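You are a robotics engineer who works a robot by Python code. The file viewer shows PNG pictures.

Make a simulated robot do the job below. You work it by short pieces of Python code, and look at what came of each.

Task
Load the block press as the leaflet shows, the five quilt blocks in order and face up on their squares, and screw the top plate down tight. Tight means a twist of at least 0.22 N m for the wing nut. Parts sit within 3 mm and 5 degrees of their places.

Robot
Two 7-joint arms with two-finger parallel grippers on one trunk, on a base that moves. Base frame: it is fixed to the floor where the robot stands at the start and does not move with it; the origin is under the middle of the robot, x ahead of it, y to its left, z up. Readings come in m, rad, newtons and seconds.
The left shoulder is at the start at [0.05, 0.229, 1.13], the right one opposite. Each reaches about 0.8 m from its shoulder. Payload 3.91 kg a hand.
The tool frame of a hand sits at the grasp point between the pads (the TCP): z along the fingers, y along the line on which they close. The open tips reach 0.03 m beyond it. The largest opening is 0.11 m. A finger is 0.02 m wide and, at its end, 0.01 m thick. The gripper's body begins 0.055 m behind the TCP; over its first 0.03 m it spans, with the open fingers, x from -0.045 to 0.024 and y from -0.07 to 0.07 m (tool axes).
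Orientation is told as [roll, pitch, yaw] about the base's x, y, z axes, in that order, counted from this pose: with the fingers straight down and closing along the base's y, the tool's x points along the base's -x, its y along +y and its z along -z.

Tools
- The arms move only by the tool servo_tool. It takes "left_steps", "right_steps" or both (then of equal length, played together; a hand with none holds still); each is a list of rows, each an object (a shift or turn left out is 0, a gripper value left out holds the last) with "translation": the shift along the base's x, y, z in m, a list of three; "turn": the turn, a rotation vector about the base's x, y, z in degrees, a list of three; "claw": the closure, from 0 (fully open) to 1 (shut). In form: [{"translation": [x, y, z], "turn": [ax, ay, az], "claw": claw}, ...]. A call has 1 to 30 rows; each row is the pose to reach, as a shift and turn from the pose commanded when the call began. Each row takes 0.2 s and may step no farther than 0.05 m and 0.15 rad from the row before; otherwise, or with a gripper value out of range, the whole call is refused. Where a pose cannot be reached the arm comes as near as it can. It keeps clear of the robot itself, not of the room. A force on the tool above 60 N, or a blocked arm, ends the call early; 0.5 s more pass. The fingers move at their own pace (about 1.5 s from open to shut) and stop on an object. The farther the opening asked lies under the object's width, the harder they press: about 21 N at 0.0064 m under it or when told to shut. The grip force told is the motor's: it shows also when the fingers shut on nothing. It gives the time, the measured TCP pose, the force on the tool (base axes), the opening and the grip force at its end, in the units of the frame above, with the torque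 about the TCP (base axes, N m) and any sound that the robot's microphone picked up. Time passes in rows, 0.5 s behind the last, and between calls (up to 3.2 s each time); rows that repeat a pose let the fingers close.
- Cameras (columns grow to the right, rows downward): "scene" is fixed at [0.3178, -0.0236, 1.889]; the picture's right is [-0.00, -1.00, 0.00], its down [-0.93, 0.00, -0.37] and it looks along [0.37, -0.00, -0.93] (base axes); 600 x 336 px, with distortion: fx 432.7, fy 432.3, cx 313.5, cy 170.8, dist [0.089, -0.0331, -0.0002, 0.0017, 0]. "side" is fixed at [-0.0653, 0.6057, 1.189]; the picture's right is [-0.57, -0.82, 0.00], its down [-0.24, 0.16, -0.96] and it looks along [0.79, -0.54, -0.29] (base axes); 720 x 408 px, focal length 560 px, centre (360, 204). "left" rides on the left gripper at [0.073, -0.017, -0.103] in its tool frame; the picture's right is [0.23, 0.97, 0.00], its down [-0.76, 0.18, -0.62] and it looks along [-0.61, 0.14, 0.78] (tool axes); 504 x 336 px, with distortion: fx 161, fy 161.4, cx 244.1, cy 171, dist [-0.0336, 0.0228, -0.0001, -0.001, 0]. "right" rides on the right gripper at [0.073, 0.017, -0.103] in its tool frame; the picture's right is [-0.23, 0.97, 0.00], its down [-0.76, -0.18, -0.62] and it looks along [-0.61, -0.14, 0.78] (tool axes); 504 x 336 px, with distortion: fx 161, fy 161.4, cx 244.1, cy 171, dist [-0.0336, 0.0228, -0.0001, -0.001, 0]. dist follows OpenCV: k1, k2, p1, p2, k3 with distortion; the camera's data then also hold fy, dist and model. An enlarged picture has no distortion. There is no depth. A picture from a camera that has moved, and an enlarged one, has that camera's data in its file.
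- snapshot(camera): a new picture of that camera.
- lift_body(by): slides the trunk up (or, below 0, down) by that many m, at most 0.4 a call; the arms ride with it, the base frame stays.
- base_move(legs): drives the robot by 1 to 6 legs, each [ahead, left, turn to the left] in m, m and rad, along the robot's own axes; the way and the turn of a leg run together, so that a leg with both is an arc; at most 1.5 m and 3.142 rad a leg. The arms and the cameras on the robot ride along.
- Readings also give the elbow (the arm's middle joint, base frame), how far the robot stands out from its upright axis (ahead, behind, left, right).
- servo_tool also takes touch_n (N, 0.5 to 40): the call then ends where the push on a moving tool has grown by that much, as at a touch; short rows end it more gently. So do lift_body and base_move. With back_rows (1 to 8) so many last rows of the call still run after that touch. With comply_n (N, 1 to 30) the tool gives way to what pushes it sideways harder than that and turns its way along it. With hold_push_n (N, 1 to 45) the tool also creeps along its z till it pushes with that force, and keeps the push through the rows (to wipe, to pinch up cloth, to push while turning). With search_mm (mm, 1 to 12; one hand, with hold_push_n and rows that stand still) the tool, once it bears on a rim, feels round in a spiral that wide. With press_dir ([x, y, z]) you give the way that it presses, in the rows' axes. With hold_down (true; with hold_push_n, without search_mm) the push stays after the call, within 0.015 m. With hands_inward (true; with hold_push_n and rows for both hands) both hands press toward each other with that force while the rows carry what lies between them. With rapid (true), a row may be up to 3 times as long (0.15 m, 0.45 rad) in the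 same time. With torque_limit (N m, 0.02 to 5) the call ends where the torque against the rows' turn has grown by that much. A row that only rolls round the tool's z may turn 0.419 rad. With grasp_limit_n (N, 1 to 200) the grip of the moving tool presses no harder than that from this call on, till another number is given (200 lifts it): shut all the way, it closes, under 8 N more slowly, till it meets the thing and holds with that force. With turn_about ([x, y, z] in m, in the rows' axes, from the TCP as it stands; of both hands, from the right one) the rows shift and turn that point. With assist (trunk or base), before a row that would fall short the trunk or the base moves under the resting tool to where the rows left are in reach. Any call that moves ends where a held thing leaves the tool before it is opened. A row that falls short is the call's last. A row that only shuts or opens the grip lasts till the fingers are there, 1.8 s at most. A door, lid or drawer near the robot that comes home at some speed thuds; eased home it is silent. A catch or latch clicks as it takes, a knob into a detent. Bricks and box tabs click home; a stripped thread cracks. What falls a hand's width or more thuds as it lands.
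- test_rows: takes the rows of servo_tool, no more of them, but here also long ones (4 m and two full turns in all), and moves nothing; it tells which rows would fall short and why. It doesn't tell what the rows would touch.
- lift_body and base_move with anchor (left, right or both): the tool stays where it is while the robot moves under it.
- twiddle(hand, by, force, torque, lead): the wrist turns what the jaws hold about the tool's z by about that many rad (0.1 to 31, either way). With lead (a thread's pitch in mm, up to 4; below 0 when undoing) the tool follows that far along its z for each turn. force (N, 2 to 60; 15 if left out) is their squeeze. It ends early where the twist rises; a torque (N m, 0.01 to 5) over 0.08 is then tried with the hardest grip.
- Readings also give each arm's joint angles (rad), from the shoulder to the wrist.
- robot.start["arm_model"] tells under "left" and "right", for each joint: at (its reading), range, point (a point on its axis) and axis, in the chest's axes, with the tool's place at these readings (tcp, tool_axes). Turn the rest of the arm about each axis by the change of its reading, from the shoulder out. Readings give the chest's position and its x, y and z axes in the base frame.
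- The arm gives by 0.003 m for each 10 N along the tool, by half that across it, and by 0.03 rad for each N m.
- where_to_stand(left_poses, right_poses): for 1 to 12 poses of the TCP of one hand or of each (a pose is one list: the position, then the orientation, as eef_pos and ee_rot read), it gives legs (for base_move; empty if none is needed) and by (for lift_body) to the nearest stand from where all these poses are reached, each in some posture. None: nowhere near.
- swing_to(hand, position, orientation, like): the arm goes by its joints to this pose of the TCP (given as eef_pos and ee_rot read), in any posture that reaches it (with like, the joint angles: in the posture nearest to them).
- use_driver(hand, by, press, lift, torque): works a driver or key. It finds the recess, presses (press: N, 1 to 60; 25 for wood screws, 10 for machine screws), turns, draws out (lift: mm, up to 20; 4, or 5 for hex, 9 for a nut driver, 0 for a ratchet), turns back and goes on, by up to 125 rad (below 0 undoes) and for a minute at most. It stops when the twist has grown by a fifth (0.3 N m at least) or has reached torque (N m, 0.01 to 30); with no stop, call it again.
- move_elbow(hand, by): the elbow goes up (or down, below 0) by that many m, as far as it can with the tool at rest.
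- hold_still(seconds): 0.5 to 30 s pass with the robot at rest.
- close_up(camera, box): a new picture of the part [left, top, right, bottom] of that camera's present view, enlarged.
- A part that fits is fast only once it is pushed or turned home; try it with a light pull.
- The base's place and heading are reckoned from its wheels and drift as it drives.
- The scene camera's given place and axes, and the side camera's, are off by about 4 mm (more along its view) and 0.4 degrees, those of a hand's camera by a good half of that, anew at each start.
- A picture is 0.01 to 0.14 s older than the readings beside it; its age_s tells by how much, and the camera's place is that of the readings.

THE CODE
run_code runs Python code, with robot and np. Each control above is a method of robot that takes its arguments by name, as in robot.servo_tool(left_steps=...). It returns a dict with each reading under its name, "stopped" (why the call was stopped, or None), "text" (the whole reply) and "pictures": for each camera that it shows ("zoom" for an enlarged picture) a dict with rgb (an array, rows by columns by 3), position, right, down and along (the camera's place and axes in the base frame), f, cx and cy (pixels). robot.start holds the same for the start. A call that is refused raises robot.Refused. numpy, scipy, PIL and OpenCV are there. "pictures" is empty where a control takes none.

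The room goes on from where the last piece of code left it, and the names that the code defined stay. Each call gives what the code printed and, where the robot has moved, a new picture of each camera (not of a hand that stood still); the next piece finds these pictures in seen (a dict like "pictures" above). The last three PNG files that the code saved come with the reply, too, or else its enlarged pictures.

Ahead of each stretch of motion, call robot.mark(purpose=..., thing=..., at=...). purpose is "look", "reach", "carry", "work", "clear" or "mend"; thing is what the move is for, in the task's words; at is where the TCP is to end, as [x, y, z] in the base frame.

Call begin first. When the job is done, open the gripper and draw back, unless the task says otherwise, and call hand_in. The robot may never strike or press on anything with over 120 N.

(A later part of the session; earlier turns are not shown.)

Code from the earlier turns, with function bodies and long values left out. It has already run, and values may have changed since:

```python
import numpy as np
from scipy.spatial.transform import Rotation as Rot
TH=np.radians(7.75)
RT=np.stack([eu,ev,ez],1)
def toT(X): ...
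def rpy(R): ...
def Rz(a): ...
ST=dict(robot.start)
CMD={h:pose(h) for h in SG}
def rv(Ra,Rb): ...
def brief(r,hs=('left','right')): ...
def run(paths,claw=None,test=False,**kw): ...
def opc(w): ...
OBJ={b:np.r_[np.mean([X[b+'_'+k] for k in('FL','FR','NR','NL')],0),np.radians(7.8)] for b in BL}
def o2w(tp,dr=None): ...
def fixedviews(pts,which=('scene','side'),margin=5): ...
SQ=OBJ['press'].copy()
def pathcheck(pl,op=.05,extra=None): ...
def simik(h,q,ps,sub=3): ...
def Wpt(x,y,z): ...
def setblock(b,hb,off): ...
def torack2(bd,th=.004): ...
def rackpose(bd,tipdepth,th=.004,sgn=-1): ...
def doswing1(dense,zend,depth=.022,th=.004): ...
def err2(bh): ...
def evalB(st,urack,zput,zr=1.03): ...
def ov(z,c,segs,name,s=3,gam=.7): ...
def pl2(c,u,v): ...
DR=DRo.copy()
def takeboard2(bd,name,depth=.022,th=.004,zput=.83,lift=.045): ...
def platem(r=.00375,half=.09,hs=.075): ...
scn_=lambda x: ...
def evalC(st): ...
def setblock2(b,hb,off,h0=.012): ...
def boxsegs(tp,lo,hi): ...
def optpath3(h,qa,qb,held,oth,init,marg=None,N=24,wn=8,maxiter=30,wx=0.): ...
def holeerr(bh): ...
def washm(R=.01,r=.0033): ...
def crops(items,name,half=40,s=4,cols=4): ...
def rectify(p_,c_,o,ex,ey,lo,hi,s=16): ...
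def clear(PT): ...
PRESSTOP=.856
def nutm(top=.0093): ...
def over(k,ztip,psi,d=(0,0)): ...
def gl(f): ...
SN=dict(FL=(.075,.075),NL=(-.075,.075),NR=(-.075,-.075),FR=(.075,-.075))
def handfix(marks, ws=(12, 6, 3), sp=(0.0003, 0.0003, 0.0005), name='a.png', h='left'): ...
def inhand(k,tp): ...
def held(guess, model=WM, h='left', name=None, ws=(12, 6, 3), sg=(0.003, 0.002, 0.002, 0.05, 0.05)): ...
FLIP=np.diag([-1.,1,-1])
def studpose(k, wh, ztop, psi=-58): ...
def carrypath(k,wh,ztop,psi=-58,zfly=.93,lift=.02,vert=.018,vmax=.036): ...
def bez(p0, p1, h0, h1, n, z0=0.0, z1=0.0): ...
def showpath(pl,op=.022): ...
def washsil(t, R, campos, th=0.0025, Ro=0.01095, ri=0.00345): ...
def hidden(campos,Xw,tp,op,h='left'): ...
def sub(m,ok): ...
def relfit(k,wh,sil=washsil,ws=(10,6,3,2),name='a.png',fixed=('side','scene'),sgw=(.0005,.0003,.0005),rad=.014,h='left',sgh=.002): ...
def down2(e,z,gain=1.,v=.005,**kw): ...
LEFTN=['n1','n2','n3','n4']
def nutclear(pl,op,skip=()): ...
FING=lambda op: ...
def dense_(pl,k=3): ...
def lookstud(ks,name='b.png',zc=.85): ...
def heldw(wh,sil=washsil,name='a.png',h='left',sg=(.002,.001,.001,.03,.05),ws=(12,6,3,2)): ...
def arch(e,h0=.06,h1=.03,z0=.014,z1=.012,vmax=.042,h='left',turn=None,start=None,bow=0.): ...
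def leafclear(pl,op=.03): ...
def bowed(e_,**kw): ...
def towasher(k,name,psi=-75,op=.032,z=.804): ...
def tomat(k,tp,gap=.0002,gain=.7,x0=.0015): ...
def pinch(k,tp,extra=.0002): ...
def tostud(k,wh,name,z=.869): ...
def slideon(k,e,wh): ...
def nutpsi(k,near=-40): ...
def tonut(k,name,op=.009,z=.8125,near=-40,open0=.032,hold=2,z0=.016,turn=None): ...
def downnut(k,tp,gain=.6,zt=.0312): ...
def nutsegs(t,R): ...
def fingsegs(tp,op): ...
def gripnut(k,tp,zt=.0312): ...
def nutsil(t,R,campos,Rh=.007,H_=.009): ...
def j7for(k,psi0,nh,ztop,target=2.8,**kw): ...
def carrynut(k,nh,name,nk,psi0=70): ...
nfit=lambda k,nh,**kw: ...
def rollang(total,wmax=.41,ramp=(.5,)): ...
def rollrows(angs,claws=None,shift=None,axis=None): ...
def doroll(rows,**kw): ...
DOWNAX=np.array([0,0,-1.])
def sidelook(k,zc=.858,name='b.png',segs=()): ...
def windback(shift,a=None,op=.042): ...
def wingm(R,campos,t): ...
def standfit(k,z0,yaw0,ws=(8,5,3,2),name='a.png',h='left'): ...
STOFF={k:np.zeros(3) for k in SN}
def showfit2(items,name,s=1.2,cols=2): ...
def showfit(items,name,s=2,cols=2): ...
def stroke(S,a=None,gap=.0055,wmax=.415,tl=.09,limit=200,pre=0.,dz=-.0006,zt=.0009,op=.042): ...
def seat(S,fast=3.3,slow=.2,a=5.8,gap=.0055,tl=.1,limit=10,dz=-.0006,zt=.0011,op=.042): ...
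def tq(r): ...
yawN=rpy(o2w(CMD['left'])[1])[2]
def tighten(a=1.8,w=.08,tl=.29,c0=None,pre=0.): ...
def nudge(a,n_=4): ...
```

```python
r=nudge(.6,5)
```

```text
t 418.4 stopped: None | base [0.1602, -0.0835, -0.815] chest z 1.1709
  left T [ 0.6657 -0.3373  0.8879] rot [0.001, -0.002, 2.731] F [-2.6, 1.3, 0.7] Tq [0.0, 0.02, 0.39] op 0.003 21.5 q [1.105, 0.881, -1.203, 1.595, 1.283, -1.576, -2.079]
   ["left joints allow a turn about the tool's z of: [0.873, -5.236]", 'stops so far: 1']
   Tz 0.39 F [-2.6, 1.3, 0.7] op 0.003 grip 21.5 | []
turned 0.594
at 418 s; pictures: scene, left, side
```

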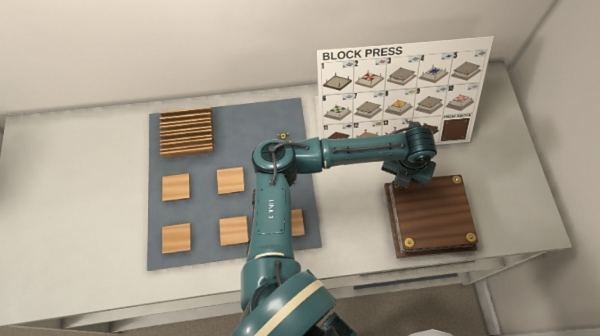

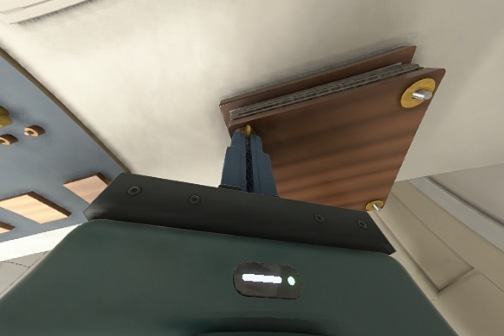

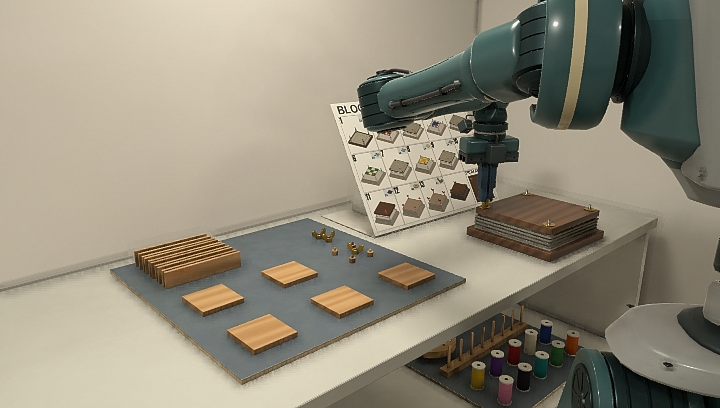

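```python
print(PRESSTOP,LEFTN,{k:OBJ[k] for k in ['n1','n2','n3']},np.degrees(rpy(RT.T@o2w(CMD['left'])[1])))
```

```text
0.856 ['n1', 'n2', 'n3'] {'n1': array([ 0.8744,  0.0628,  0.7968, -1.4504]), 'n2': array([ 0.8475,  0.0555,  0.7968, -1.3265]), 'n3': array([0.764 , 0.0475, 0.7968, 0.4294])} [  0.0574  -0.0029 148.8168]
at 418 s; pictures: none, as the robot has not moved
```

```python
PRESSTOP=.867
a0=np.degrees(rpy(RT.T@o2w(CMD['left'])[1])[2])
for psi in (196.8,376.8):
    e_=over('n3',.8125,psi);w=rv(Rz(np.radians(psi-a0)).T@e_[1],CMD['left'][1]);turn=w+[0,0,np.radians(psi-a0)]
    try:
        pl=bowed(e_,h0=.03,h1=.08,z0=.018,z1=.012,turn=turn);print(psi,len(pl['left']),simik('left',ST['left_joint angles'],pl['left'],2)[-1].round(2),leafclear(pl));pathcheck(pl,.042)
    except Exception as ex: print(psi,repr(ex))
```

```text
196.8 13 [ 0.81  1.64 -1.3   1.75  1.53 -1.07 -1.77] 0.0698281905836822
left {'rack': 0.157, 'leaf': 0.07, 'table': 0.009, 'studs': 0.0, 'wall': 0.169}
376.8 30 [ 0.73  1.64 -1.23  1.75  1.53 -1.07  1.37] 0.0635299842812208
left {'rack': 0.153, 'leaf': 0.064, 'table': 0.009, 'studs': 0.0, 'wall': 0.218}
at 418 s; pictures: none, as the robot has not moved
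```

```python
def arch(e,h0=.06,h1=.03,z0=.014,z1=.012,vmax=.042,h='left',turn=None,start=None,bow=0.,wmax=.145):
    t,R=start or CMD[h];w=rv(e[1],R) if turn is None else turn;bv=Rz(TH-DR[2])@[-bow,0,0]
    for n in range(4,31):
        Pn,fr=bez(t,e[0],h0,h1,n,z0,z1);Pn=Pn+np.outer(4*fr*(1-fr),bv)
        if np.linalg.norm(np.diff(np.r_[[t],Pn],axis=0),axis=1).max()<=vmax and np.diff(np.r_[0,fr]).max()*np.linalg.norm(w)<wmax: break
    return {h:[(p_,Rot.from_rotvec(f_*w).as_matrix()@R) for p_,f_ in zip(Pn,fr)]}
def plan_tonut(k,psi,wmax,z=.8125,z0=.018):
    a0=np.degrees(rpy(RT.T@o2w(CMD['left'])[1])[2]);e_=over(k,z,psi);w=rv(Rz(np.radians(psi-a0)).T@e_[1],CMD['left'][1]);turn=w+[0,0,np.radians(psi-a0)]
    return bowed(e_,h0=.03,h1=.08,z0=z0,z1=.012,turn=turn,wmax=wmax)
psi3=nutpsi('n3',376);pl=plan_tonut('n3',psi3,.29);print(psi3,len(pl['left']))
for p_,R_t in pl['left']: print(toT(o2w((p_,R_t))[0]).round(3),np.degrees(rpy(RT.T@o2w((p_,R_t))[1])).round(1))
```

```text
376.85 24
[ 0.672 -0.335  0.891] [  0.1  -0.  148.8]
[ 0.672 -0.335  0.897] [  0.1  -0.  148.8]
[ 0.672 -0.335  0.906] [  0.1  -0.  148.8]
[ 0.674 -0.327  0.914] [  0.1  -0.  154.8]
[ 0.678 -0.315  0.918] [  0.1  -0.  164.8]
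[ 0.683 -0.301  0.921] [  0.1  -0.  176.7]
[ 0.688 -0.284  0.922] [   0.    0. -170.]
[ 0.694 -0.267  0.924] [   0.     0.  -155.6]
[ 0.7   -0.248  0.924] [   0.     0.  -140.3]
[ 0.707 -0.229  0.924] [   0.     0.  -124.4]
[ 0.713 -0.209  0.923] [   0.    0. -108.]
[ 0.72  -0.188  0.921] [  0.    0.  -91.5]
[ 0.727 -0.168  0.918] [  0.    0.  -75.1]
[ 0.733 -0.149  0.915] [  0.1   0.  -58.9]
[ 0.739 -0.13   0.91 ] [  0.1   0.  -43.3]
[ 0.745 -0.112  0.905] [  0.1   0.  -28.6]
[ 0.751 -0.095  0.899] [  0.1   0.  -15.1]
[ 0.755 -0.08   0.891] [ 0.1  0.  -3.2]
[ 0.759 -0.069  0.882] [0.1 0.  6.5]
[ 0.762 -0.06   0.871] [ 0.1  0.  13.2]
[ 0.763 -0.057  0.861] [ 0.1  0.  16.4]
[ 0.763 -0.056  0.852] [ 0.1  0.  16.9]
[ 0.763 -0.056  0.846] [ 0.1  0.  16.9]
[ 0.763 -0.056  0.842] [ 0.1  0.  16.9]
at 418 s; pictures: none, as the robot has not moved
```

```python
def gonut(k,name,pl,psi,op=.009,open0=.04,hold=2):
    pathcheck(pl,.04);assert nutclear(dense_(pl),op,skip=[k])>.004
    n_=len(pl['left']);pl={'left':[CMD['left']]*hold+pl['left']};cl=[opc(open0)]*(hold+4)+[opc(op)]*(n_-4)
    rt=run(pl,test=True);assert 'every row' in rt['text']
    robot.mark(purpose='reach',thing=name,at=list(map(float,over(k,.798,psi)[0])))
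    r=run(pl,claw={'left':cl});brief(r,['left']);assert not r['stopped']
try:
    gonut('n3','second wing nut',pl,psi3,hold=1)
except robot.Refused as ex: print('refused',ex)
```

```text
left {'rack': 0.153, 'leaf': 0.064, 'table': 0.009, 'studs': 0.0, 'wall': 0.218}
nuts {'n1': 0.092, 'n2': 0.0653}
test: every row is in reach
refused row 6 steps farther than a row can; nothing moved
at 418 s; pictures: scene, side
```

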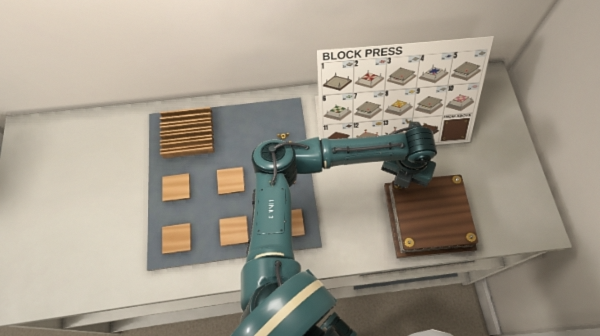

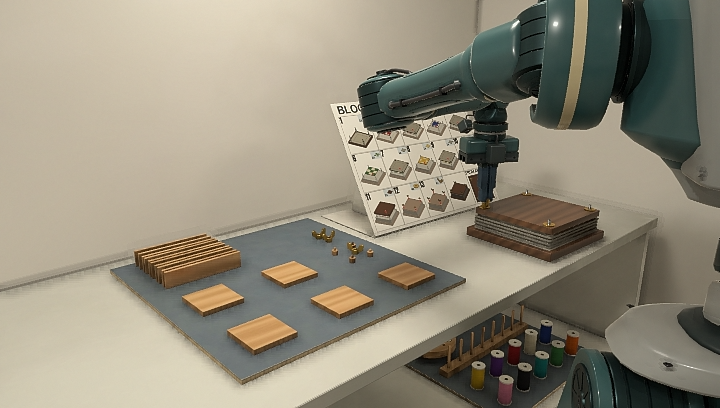

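```python
def evenpath(e,turn,h0,h1,z0,z1,nmax=29,vmax=.042,lead=0,tail=0):
    t,R=CMD['left'];A=np.linalg.norm(turn);an=rollang(A,.147,(.5,)) if A>.05 else np.array([A])
    for bow in(0,.01,.02,.03,.04,.05):
        bv=Rz(TH-DR[2])@[-bow,0,0]
        for n in range(max(6,len(an)+lead+tail),nmax+1):
            Pn,fr=bez(t,e[0],h0,h1,n,z0,z1);Pn=Pn+np.outer(4*fr*(1-fr),bv)
            if np.linalg.norm(np.diff(np.r_[[t],Pn],axis=0),axis=1).max()<=vmax: break
        else: raise RuntimeError('too long %d'%len(an))
        m_=n-lead-tail;w=np.ones(m_)
        if m_>3: w[0]=w[-1]=.5
        f=np.r_[np.zeros(lead),np.cumsum(w)/w.sum(),np.ones(tail)]
        pl={'left':[(p_,Rot.from_rotvec(f_*turn).as_matrix()@R) for p_,f_ in zip(Pn,f)]}
        if leafclear(pl)>.04: break
    return pl
def plan_tonut(k,psi,z=.8125,z0=.018):
    a0=np.degrees(rpy(RT.T@o2w(CMD['left'])[1])[2]);e_=over(k,z,psi);w=rv(Rz(np.radians(psi-a0)).T@e_[1],CMD['left'][1]);turn=w+[0,0,np.radians(psi-a0)]
    return evenpath(e_,turn,.03,.08,z0,.012)
pl=plan_tonut('n3',psi3);print(len(pl['left']),leafclear(pl))
print([round(float(toT(o2w(x)[0])[2]-.03),3) for x in pl['left']])
def gonut(k,name,pl,psi,op=.009,open0=.042,hold=1):
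    pathcheck(pl,.042);assert nutclear(dense_(pl),op,skip=[k])>.004
    n_=len(pl['left']);m_=next(i for i,x in enumerate(pl['left']) if toT(o2w(x)[0])[2]-.03>.878)+1
    pl={'left':[CMD['left']]*hold+pl['left']};cl=[opc(open0)]*(hold+m_)+[opc(op)]*(n_-m_)
    rt=run(pl,test=True);assert 'every row' in rt['text']
    robot.mark(purpose='reach',thing=name,at=list(map(float,over(k,.798,psi)[0])))
    r=run(pl,claw={'left':cl});brief(r,['left']);assert not r['stopped']
gonut('n3','second wing nut',pl,psi3)
```

```text
29 0.0635435178032953
[0.86, 0.865, 0.871, 0.879, 0.884, 0.888, 0.89, 0.892, 0.893, 0.894, 0.894, 0.894, 0.893, 0.892, 0.89, 0.887, 0.884, 0.881, 0.877, 0.872, 0.866, 0.859, 0.851, 0.843, 0.834, 0.826, 0.819, 0.815, 0.812]
left {'rack': 0.153, 'leaf': 0.064, 'table': 0.009, 'studs': 0.0, 'wall': 0.211}
nuts {'n1': 0.092, 'n2': 0.0653}
test: every row is in reach
t 425.2 stopped: None | base [0.1603, -0.0835, -0.815] chest z 1.1671
  left T [ 0.7571 -0.0604  0.8431] rot [0.003, 0.005, 0.424] F [-0.5, 0.1, 0.0] Tq [0.04, 0.0, -0.03] op 0.0099 0.1 q [0.649, 1.646, -1.145, 1.751, 1.545, -1.075, 1.367]
   ["left joints allow a turn about the tool's z of: [4.363, -1.571]", 'stops so far: 1']
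at 425 s; pictures: scene, left, side
```

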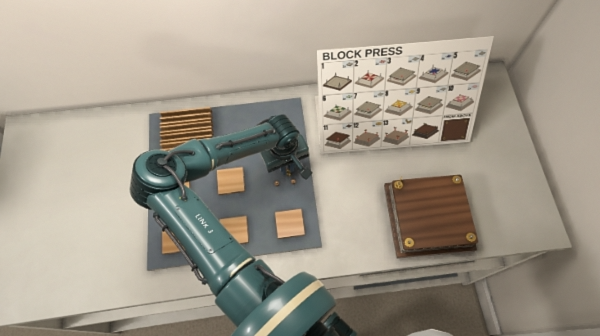

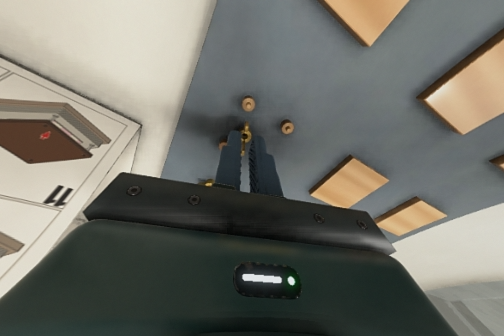

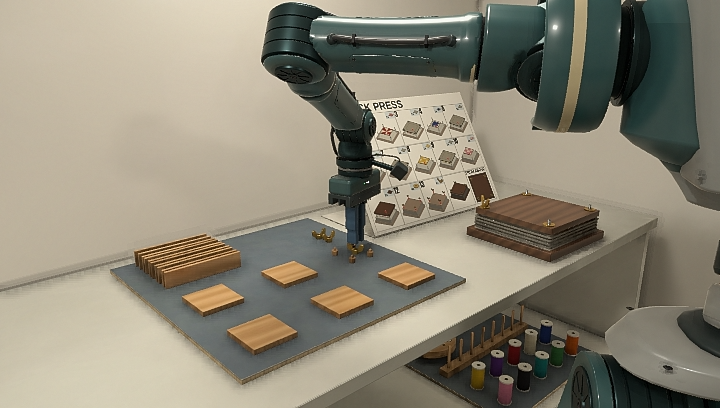

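```python
print({k:toT(OBJ[k][:3]).round(4) for k in ['pA','pB','pC','pD']})
tp=handfix([['n3'],['pA','pB','pC','pD']],ws=(14,8,4,3),sp=(.0005,)*3)
print(inhand('n3',tp)*1000, np.degrees(OBJ['n3'][3]-TH))
```

```text
{'pA': array([ 0.7849, -0.068 ,  0.797 ]), 'pB': array([ 0.7347, -0.0231,  0.797 ]), 'pC': array([ 0.7348, -0.0681,  0.797 ]), 'pD': array([ 0.7849, -0.0231,  0.797 ])}
fit: [(8, 12, 0.85), (16, 16, 0.52), (9, 16, 0.87)]
drift step mm/mrad [-0.2  0.3 -0. ] hand [array([-0.2,  0.3,  0. ,  0.1,  0.3, -1.2])] base [  0.1524  -0.1045 -54.1365]
hand [ 0.7623 -0.056   0.8431] [ 0.1   0.27 16.79]
[-1.3856 -0.3762 46.3025] 16.85
at 425 s; pictures: a.png
```

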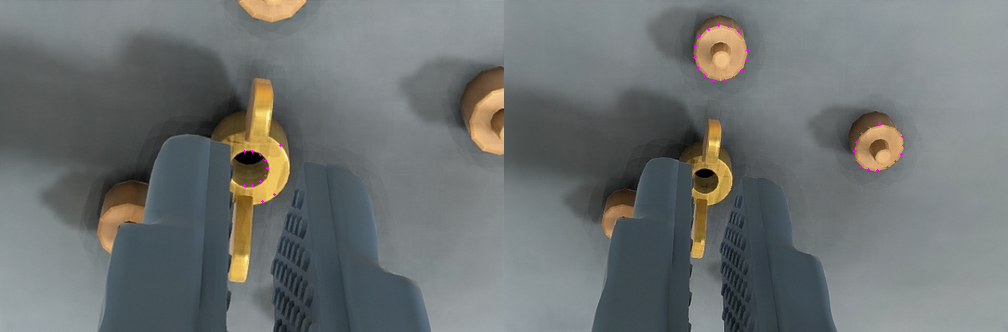

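```python
r=downnut('n3',tp)
tp=handfix([['n3'],['pA','pB','pC','pD']],ws=(8,4,3),sp=(.0001,)*3)
print(inhand('n3',tp)*1000)
```

```text
t 426.3 stopped: None | base [0.1603, -0.0835, -0.815] chest z 1.1672
  left T [ 0.7622 -0.0601  0.8271] rot [-0.003, 0.004, 0.42] F [1.2, -0.3, 1.7] Tq [-0.02, -0.09, 0.02] op 0.0099 0.1 q [0.634, 1.611, -1.157, 1.71, 1.532, -1.049, 1.354]
   ["left joints allow a turn about the tool's z of: [4.363, -1.571]", 'stops so far: 1']
fit: [(10, 10, 0.33), (13, 16, 0.59), (9, 16, 0.95)]
drift step mm/mrad [-0.  0. -0.] hand [array([-0.4,  0.1,  0.6,  0.2,  0.3, -0.9])] base [  0.1524  -0.1045 -54.1366]
hand [ 0.7663 -0.0568  0.8273] [-0.06  0.21 16.57]
[ 2.3879  1.635  30.4819]
at 426 s; pictures: scene, left, side, a.png
```

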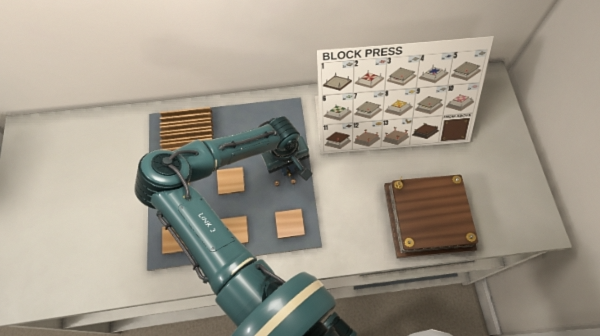

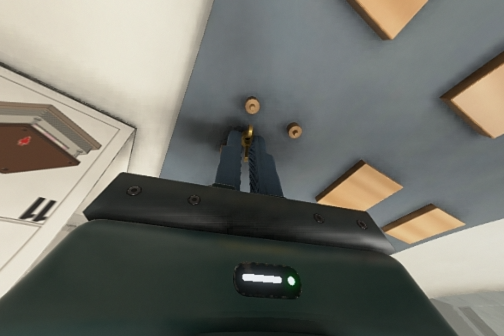

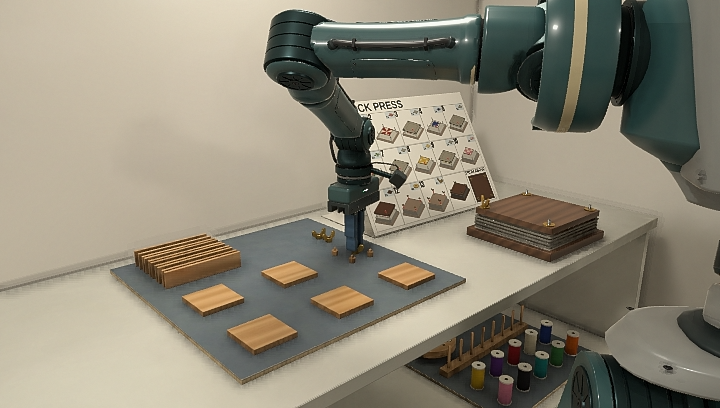

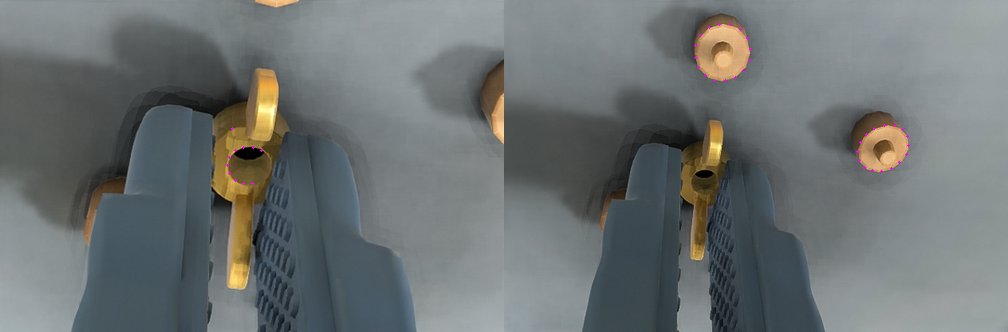

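```python
d=inhand('n3',tp);t,R=CMD['left'];lat=.4*(R@np.r_[d[0],d[1],0]);lat[2]=.0003
r=run({'left':[(t+lat*.5,R),(t+lat,R)]});brief(r,['left'])
tp=handfix([['n3'],['pA','pB','pC','pD']],ws=(8,4,3),sp=(.0001,)*3)
print(inhand('n3',tp)*1000)
```

```text
t 427.2 stopped: None | base [0.1603, -0.0835, -0.815] chest z 1.1671
  left T [ 0.7593 -0.0601  0.8273] rot [-0.001, 0.005, 0.42] F [0.0, 0.1, 0.2] Tq [0.02, 0.01, -0.02] op 0.0099 0.0 q [0.632, 1.616, -1.159, 1.721, 1.531, -1.047, 1.36]
   ["left joints allow a turn about the tool's z of: [4.363, -1.571]", 'stops so far: 1']
fit: [(4, 9, 1.02), (13, 16, 0.47), (11, 16, 0.68)]
drift step mm/mrad [-0.  0.  0.] hand [array([-0.4,  0.4,  0.6, -0.1, -0.1, -0.3])] base [  0.1524  -0.1044 -54.1362]
hand [ 0.7639 -0.0562  0.8278] [-0.02  0.24 16.64]
[ 0.2013  0.3422 31.0375]
at 427 s; pictures: scene, side, a.png
```

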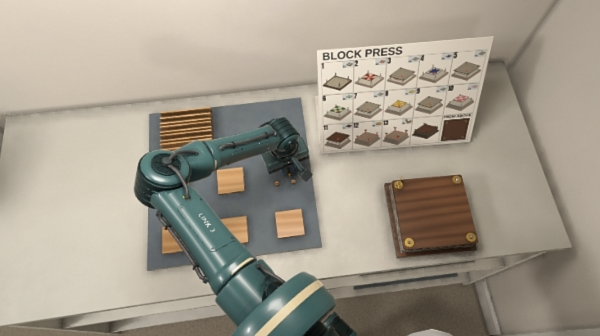

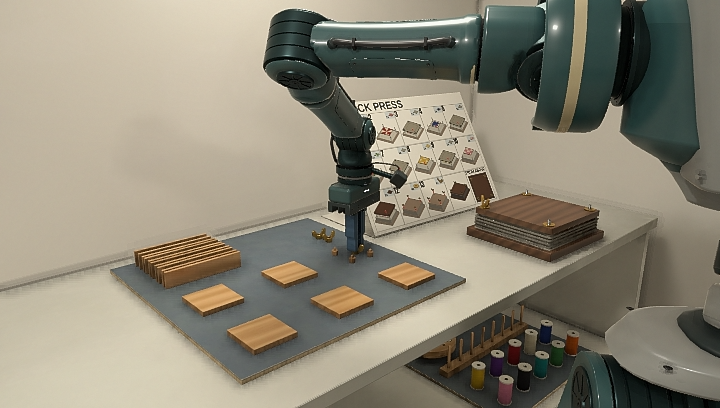

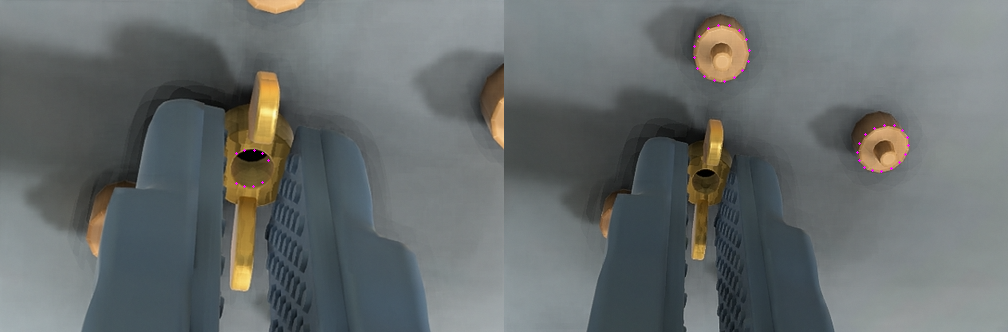

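```python
r=gripnut('n3',tp)
d=inhand('n3',tp);nh=(np.array([d[0],0,.0311]),FLIP)
pl,psi=j7for('NR',60,nh,.8766,h0=.11,h1=.03,z0=.024);print(len(pl['left']));pathcheck(pl,.003)
for x in pl['left']: 
    T_=o2w(x);print(toT(T_[0]+T_[1]@(nh[0]+[0,0,.009])).round(3),end=' ')
print([ (k,toT(Wpt(*SN[k],.85)).round(3)) for k in SN])
```

```text
t 427.9 stopped: None | base [0.1603, -0.0835, -0.815] chest z 1.1671
  left T [ 0.7591 -0.06    0.8274] rot [-0.001, 0.005, 0.42] F [-0.7, -0.3, 0.2] Tq [0.0, 0.03, 0.03] op 0.0027 21.5 q [0.632, 1.616, -1.159, 1.723, 1.531, -1.045, 1.361]
   ["left joints allow a turn about the tool's z of: [4.363, -1.571]", 'stops so far: 1']
psi 54.9 [ 1.13  0.3  -1.12  1.38  1.09 -1.77  2.8 ]
20
left {'rack': 0.149, 'leaf': 0.06, 'table': 0.001, 'studs': 0.011, 'wall': 0.173}
[ 0.763 -0.057  0.794] [ 0.763 -0.057  0.807] [ 0.762 -0.059  0.826] [ 0.754 -0.072  0.845] [ 0.742 -0.094  0.86 ] [ 0.726 -0.12   0.872] [ 0.709 -0.151  0.881] [ 0.69  -0.183  0.888] [ 0.67  -0.217  0.893] [ 0.65  -0.252  0.897] [ 0.629 -0.287  0.899] [ 0.609 -0.321  0.9  ] [ 0.59  -0.354  0.9  ] [ 0.572 -0.385  0.899] [ 0.555 -0.414  0.897] [ 0.541 -0.439  0.894] [ 0.528 -0.46   0.89 ] [ 0.519 -0.476  0.885] [ 0.516 -0.48   0.874] [ 0.516 -0.48   0.868] [('FL', array([ 0.672, -0.336,  0.85 ])), ('NL', array([ 0.522, -0.33 ,  0.85 ])), ('NR', array([ 0.516, -0.48 ,  0.85 ])), ('FR', array([ 0.666, -0.485,  0.85 ]))]
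at 428 s; pictures: scene, left, side
```

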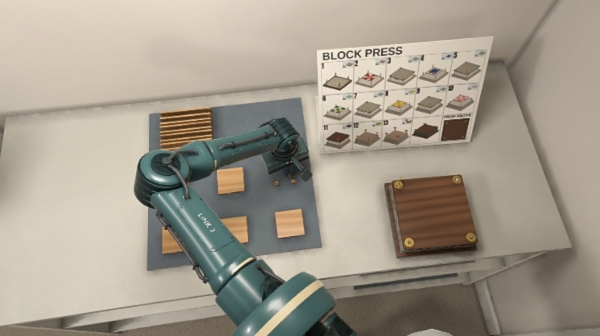

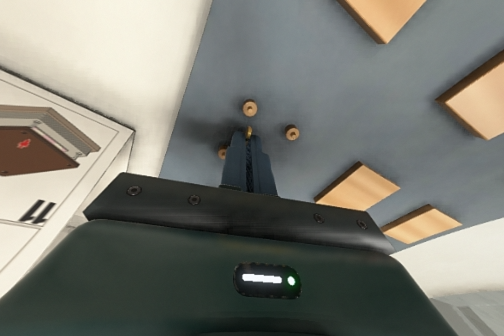

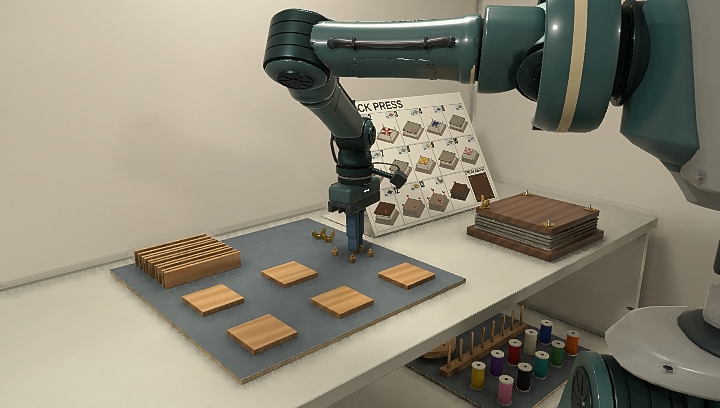

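```python
carrynut('NR',nh,'second wing nut','n3',psi0=55)
e,nh,T=nfit('NR',nh)
```

```text
psi 54.9 [ 1.13  0.3  -1.12  1.38  1.09 -1.77  2.8 ]
left {'rack': 0.149, 'leaf': 0.06, 'table': 0.001, 'studs': 0.011, 'wall': 0.173}
20
nuts {'n1': 0.0914, 'n2': 0.064}
test: every row is in reach
t 432.4 stopped: None | base [0.1603, -0.0835, -0.815] chest z 1.1703
  left T [ 0.5085 -0.4829  0.9081] rot [0.003, -0.005, 1.055] F [0.8, 0.1, 0.1] Tq [0.0, 0.02, 0.01] op 0.0027 13.7 q [1.164, 0.312, -1.18, 1.37, 1.138, -1.733, 2.817]
   ["left joints allow a turn about the tool's z of: [5.76, -0.175]", 'stops so far: 1']
fit: [(5, 5, 0.14), (18, 21, 0.08), (30, 31, 0.19), (32, 32, 0.46)]
hand delta [-0.6 -0.2  0.9 -0.8  0.7 -5.6] in hand [ 0.21 -0.15 31.23] | off stud mm [-1.46 -1.1 ] z 0.8775 tilt [ 0.21 -0.18 54.75]
at 432 s; pictures: scene, left, side, a.png
```

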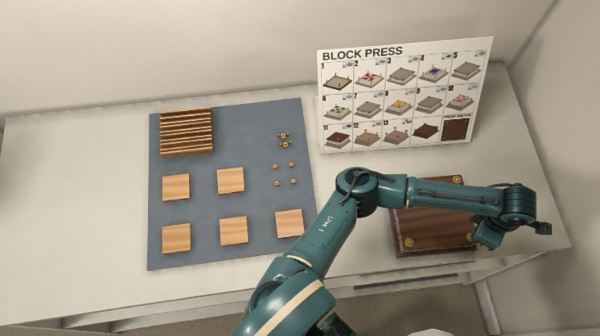

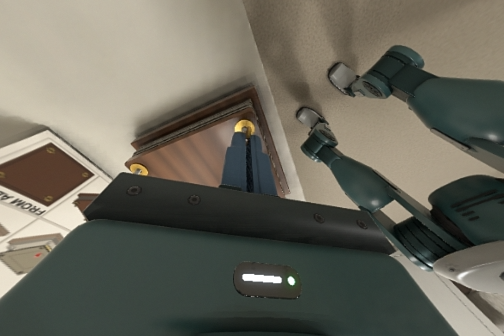

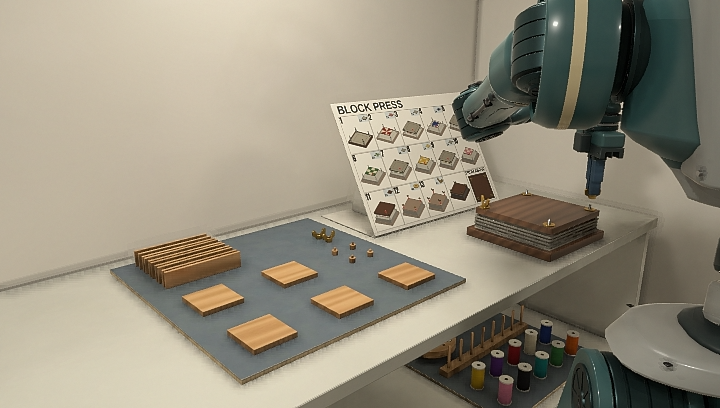

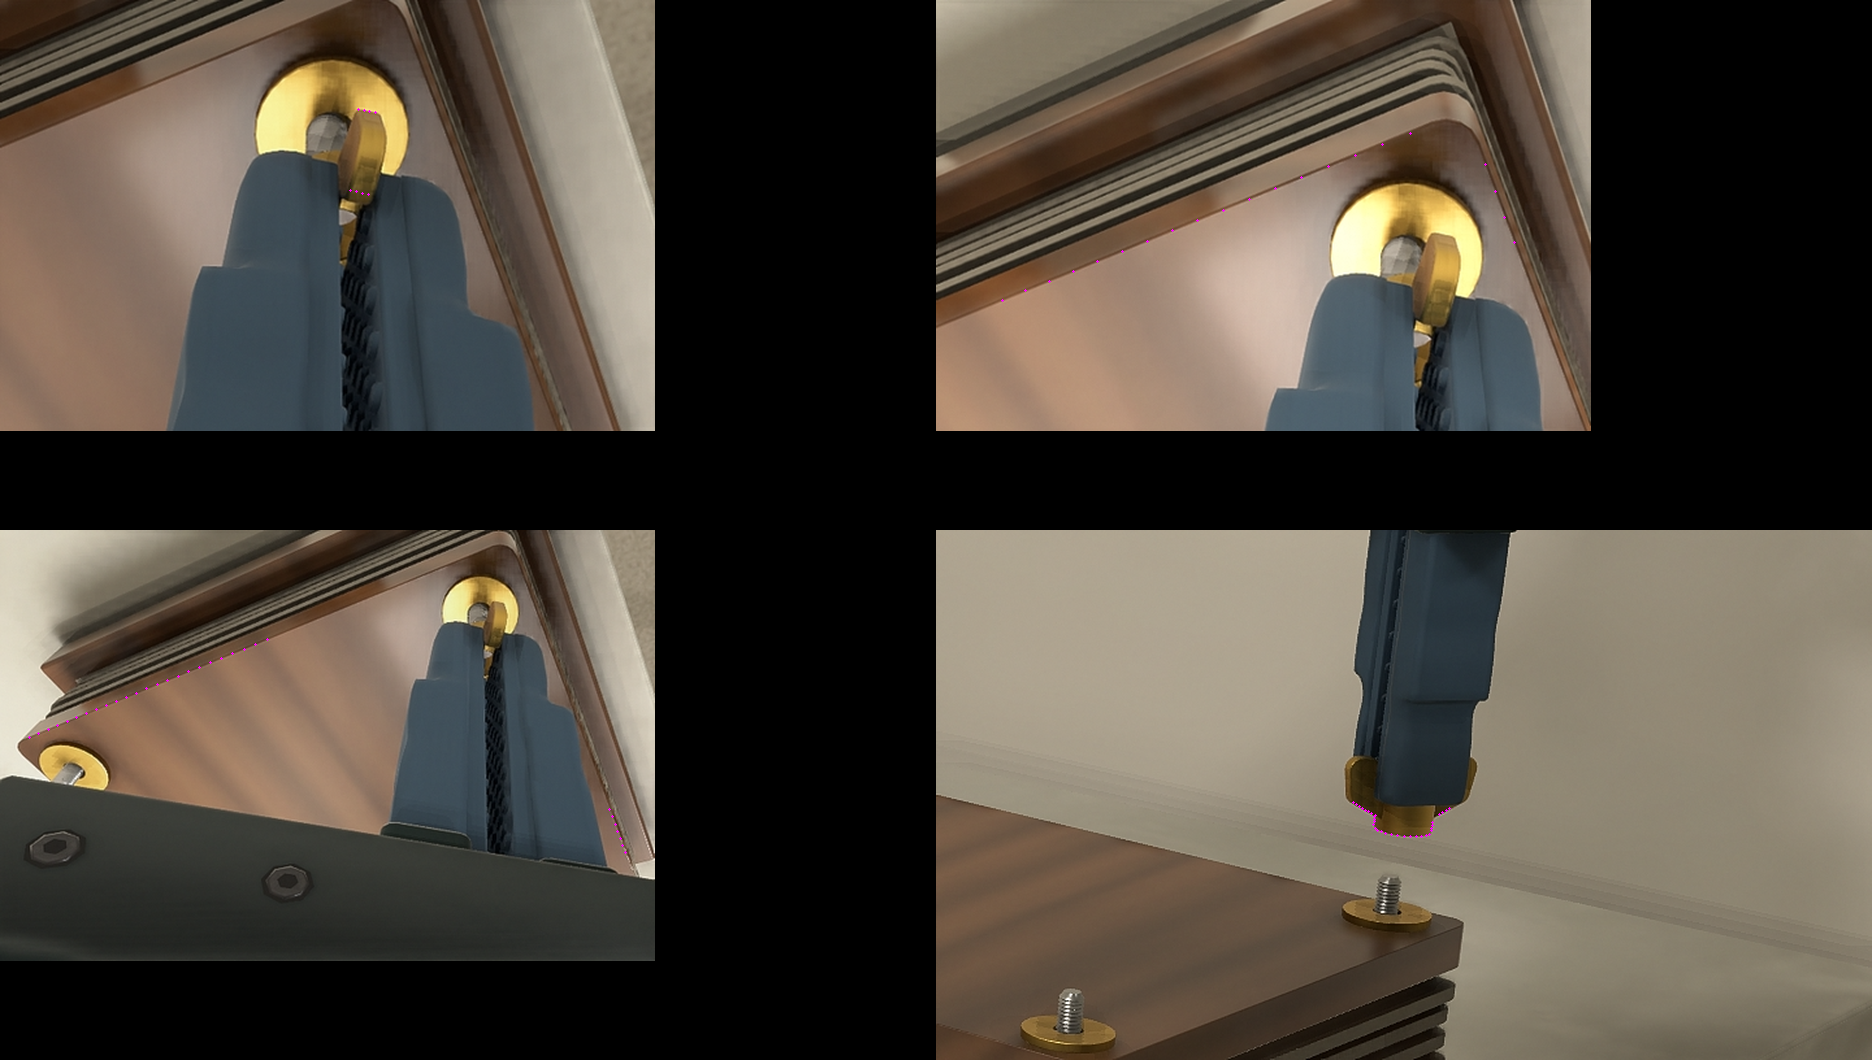

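```python
print(STOFF)
r=down2(e,.8668,gain=.55,v=.003)
e,nh,T=nfit('NR',nh)
sidelook('NR',segs=[[Wpt(*SN['NR'],.846),Wpt(*SN['NR'],.872)]])
```

```text
{'FL': array([0., 0., 0.]), 'NL': array([0., 0., 0.]), 'NR': array([0., 0., 0.]), 'FR': array([0., 0., 0.])}
t 433.4 stopped: None | base [0.1603, -0.0835, -0.815] chest z 1.1703
  left T [ 0.5086 -0.4822  0.8957] rot [0.005, -0.003, 1.055] F [-0.4, 0.0, 0.6] Tq [0.01, -0.04, 0.0] op 0.0027 13.0 q [1.145, 0.314, -1.187, 1.365, 1.124, -1.714, 2.813]
   ["left joints allow a turn about the tool's z of: [5.76, -0.175]", 'stops so far: 1']
fit: [(4, 4, 0.29), (17, 20, 0.09), (25, 26, 0.19), (23, 32, 0.7)]
hand delta [-0.4  0.5  1.7  2.3 -6.  -2.4] in hand [ 0.45  0.27 30.72] | off stud mm [-0.71  0.04] z 0.8668 tilt [-0.   -0.48 54.95]
at 433 s; pictures: scene, left, side, a.png, b.png
```

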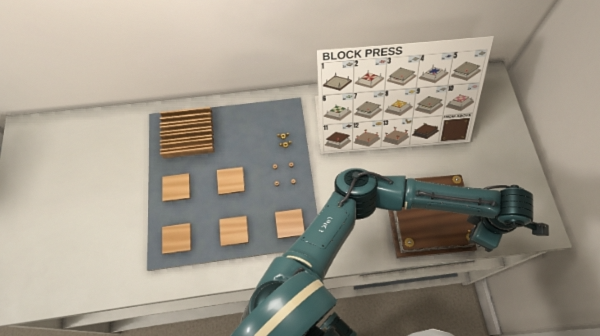

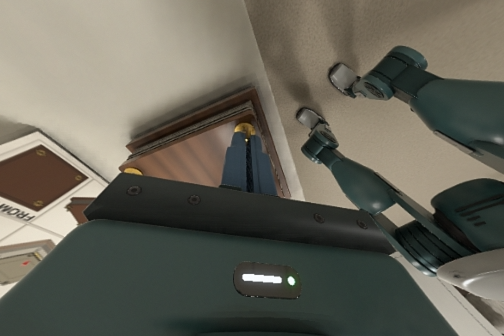

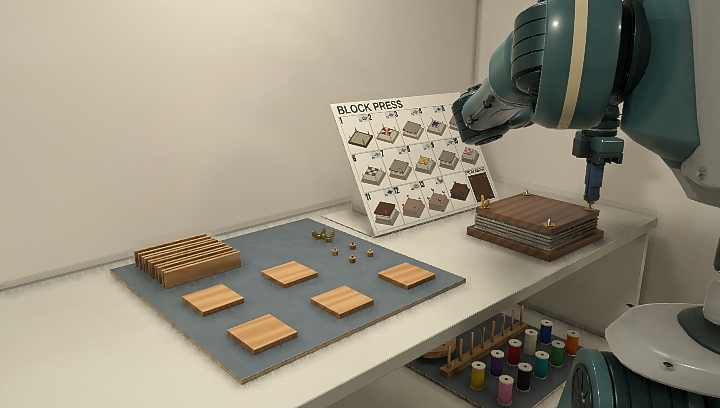

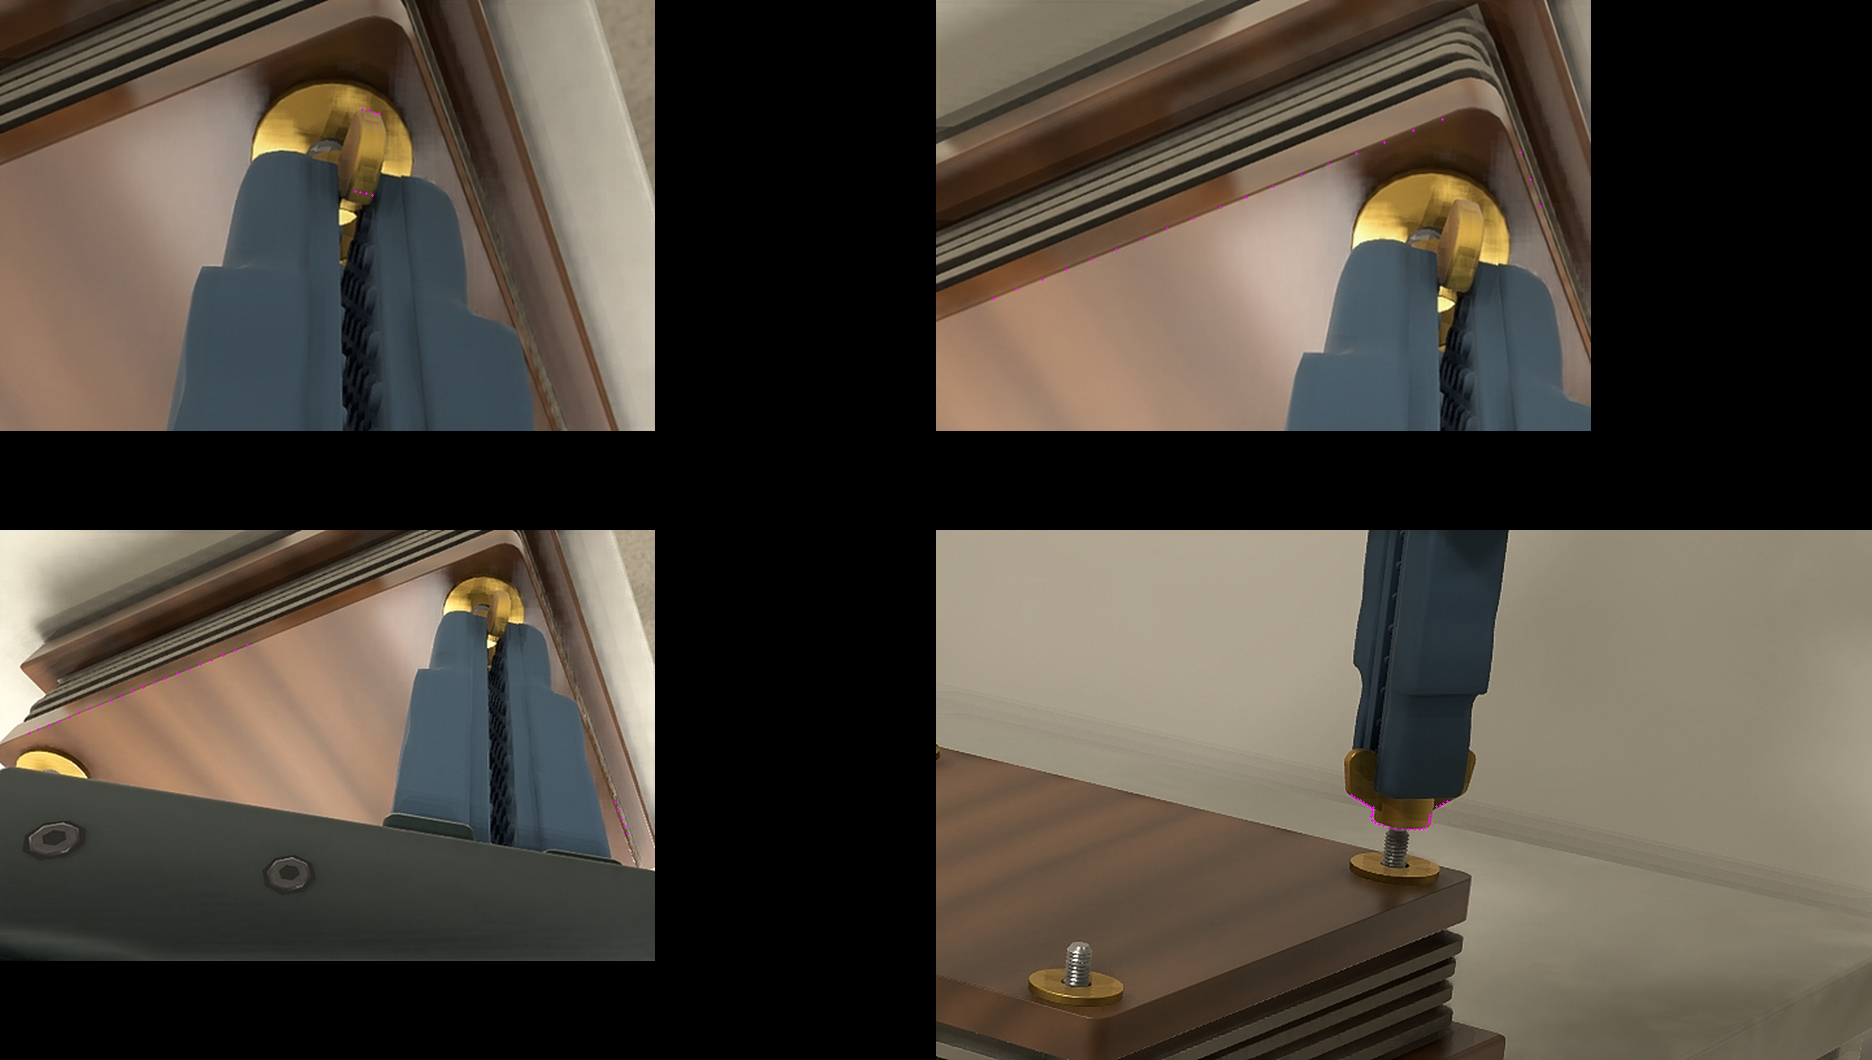

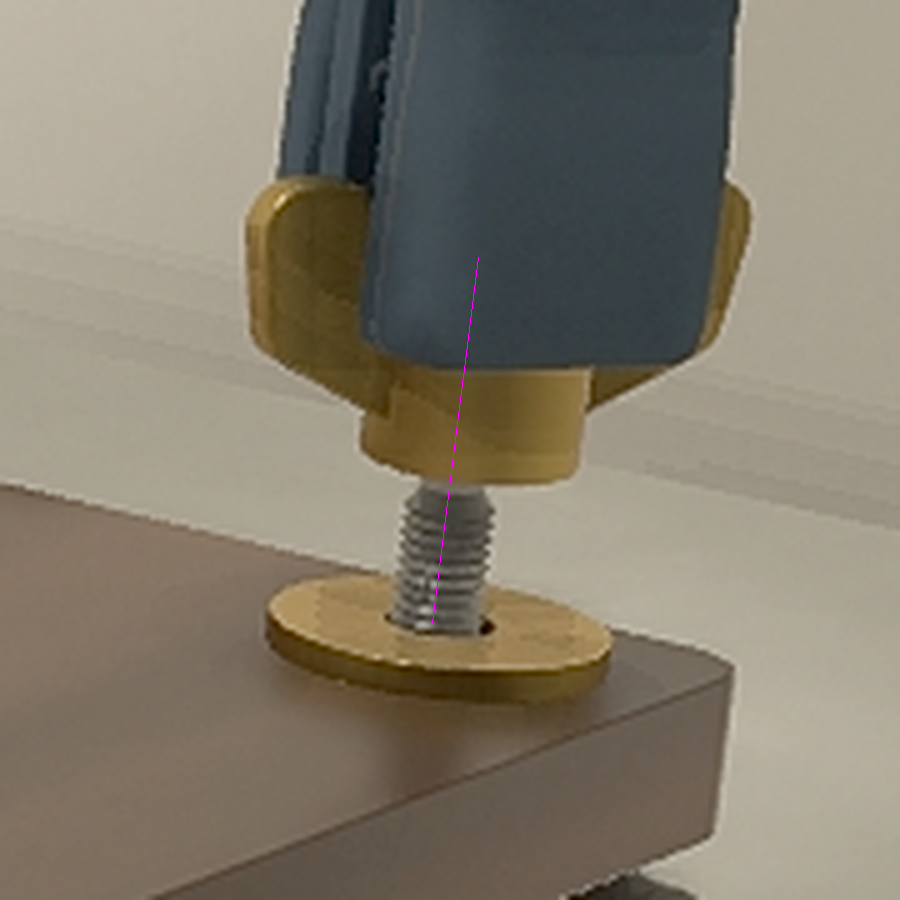

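```python
p_,c_=fixedviews([Wpt(*SN['NR'],.86)],('side',))[0]
los=Rz(SQ[3]).T@(Wpt(*SN['NR'],.86)-c_['position']);print('line of sight',(los/np.linalg.norm(los)).round(2))
nh0=(np.array([.0002,0,.0311]),FLIP)
for ws in[(8,5,3,2),(6,4,3,2),(10,6,3,2)]:
    e,nh,T=nfit('NR',nh0,ws=ws,sgw=(.0003,.0001,.0002))
```

```text
line of sight [ 0.43 -0.86 -0.26]
fit: [(4, 4, 0.29), (17, 20, 0.1), (24, 25, 0.17), (28, 32, 0.28)]
hand delta [-0.7  0.5  2.  -1.4  2.   0.6] in hand [ 0.29  0.   31.08] | off stud mm [-0.91 -0.06] z 0.8668 tilt [ 0.29 -0.07 55.12]
fit: [(3, 3, 0.28), (17, 20, 0.11), (24, 25, 0.15), (29, 32, 0.3)]
hand delta [-0.7  0.5  2.  -1.2  1.8  0.6] in hand [ 0.27  0.01 31.07] | off stud mm [-0.92 -0.04] z 0.8668 tilt [ 0.29 -0.09 55.12]
fit: [(3, 3, 0.3), (17, 20, 0.11), (24, 25, 0.15), (28, 32, 0.3)]
hand delta [-0.7  0.5  2.  -1.3  1.8  0.6] in hand [ 0.28  0.01 31.07] | off stud mm [-0.92 -0.04] z 0.8668 tilt [ 0.29 -0.09 55.12]
at 433 s; pictures: a.png
```

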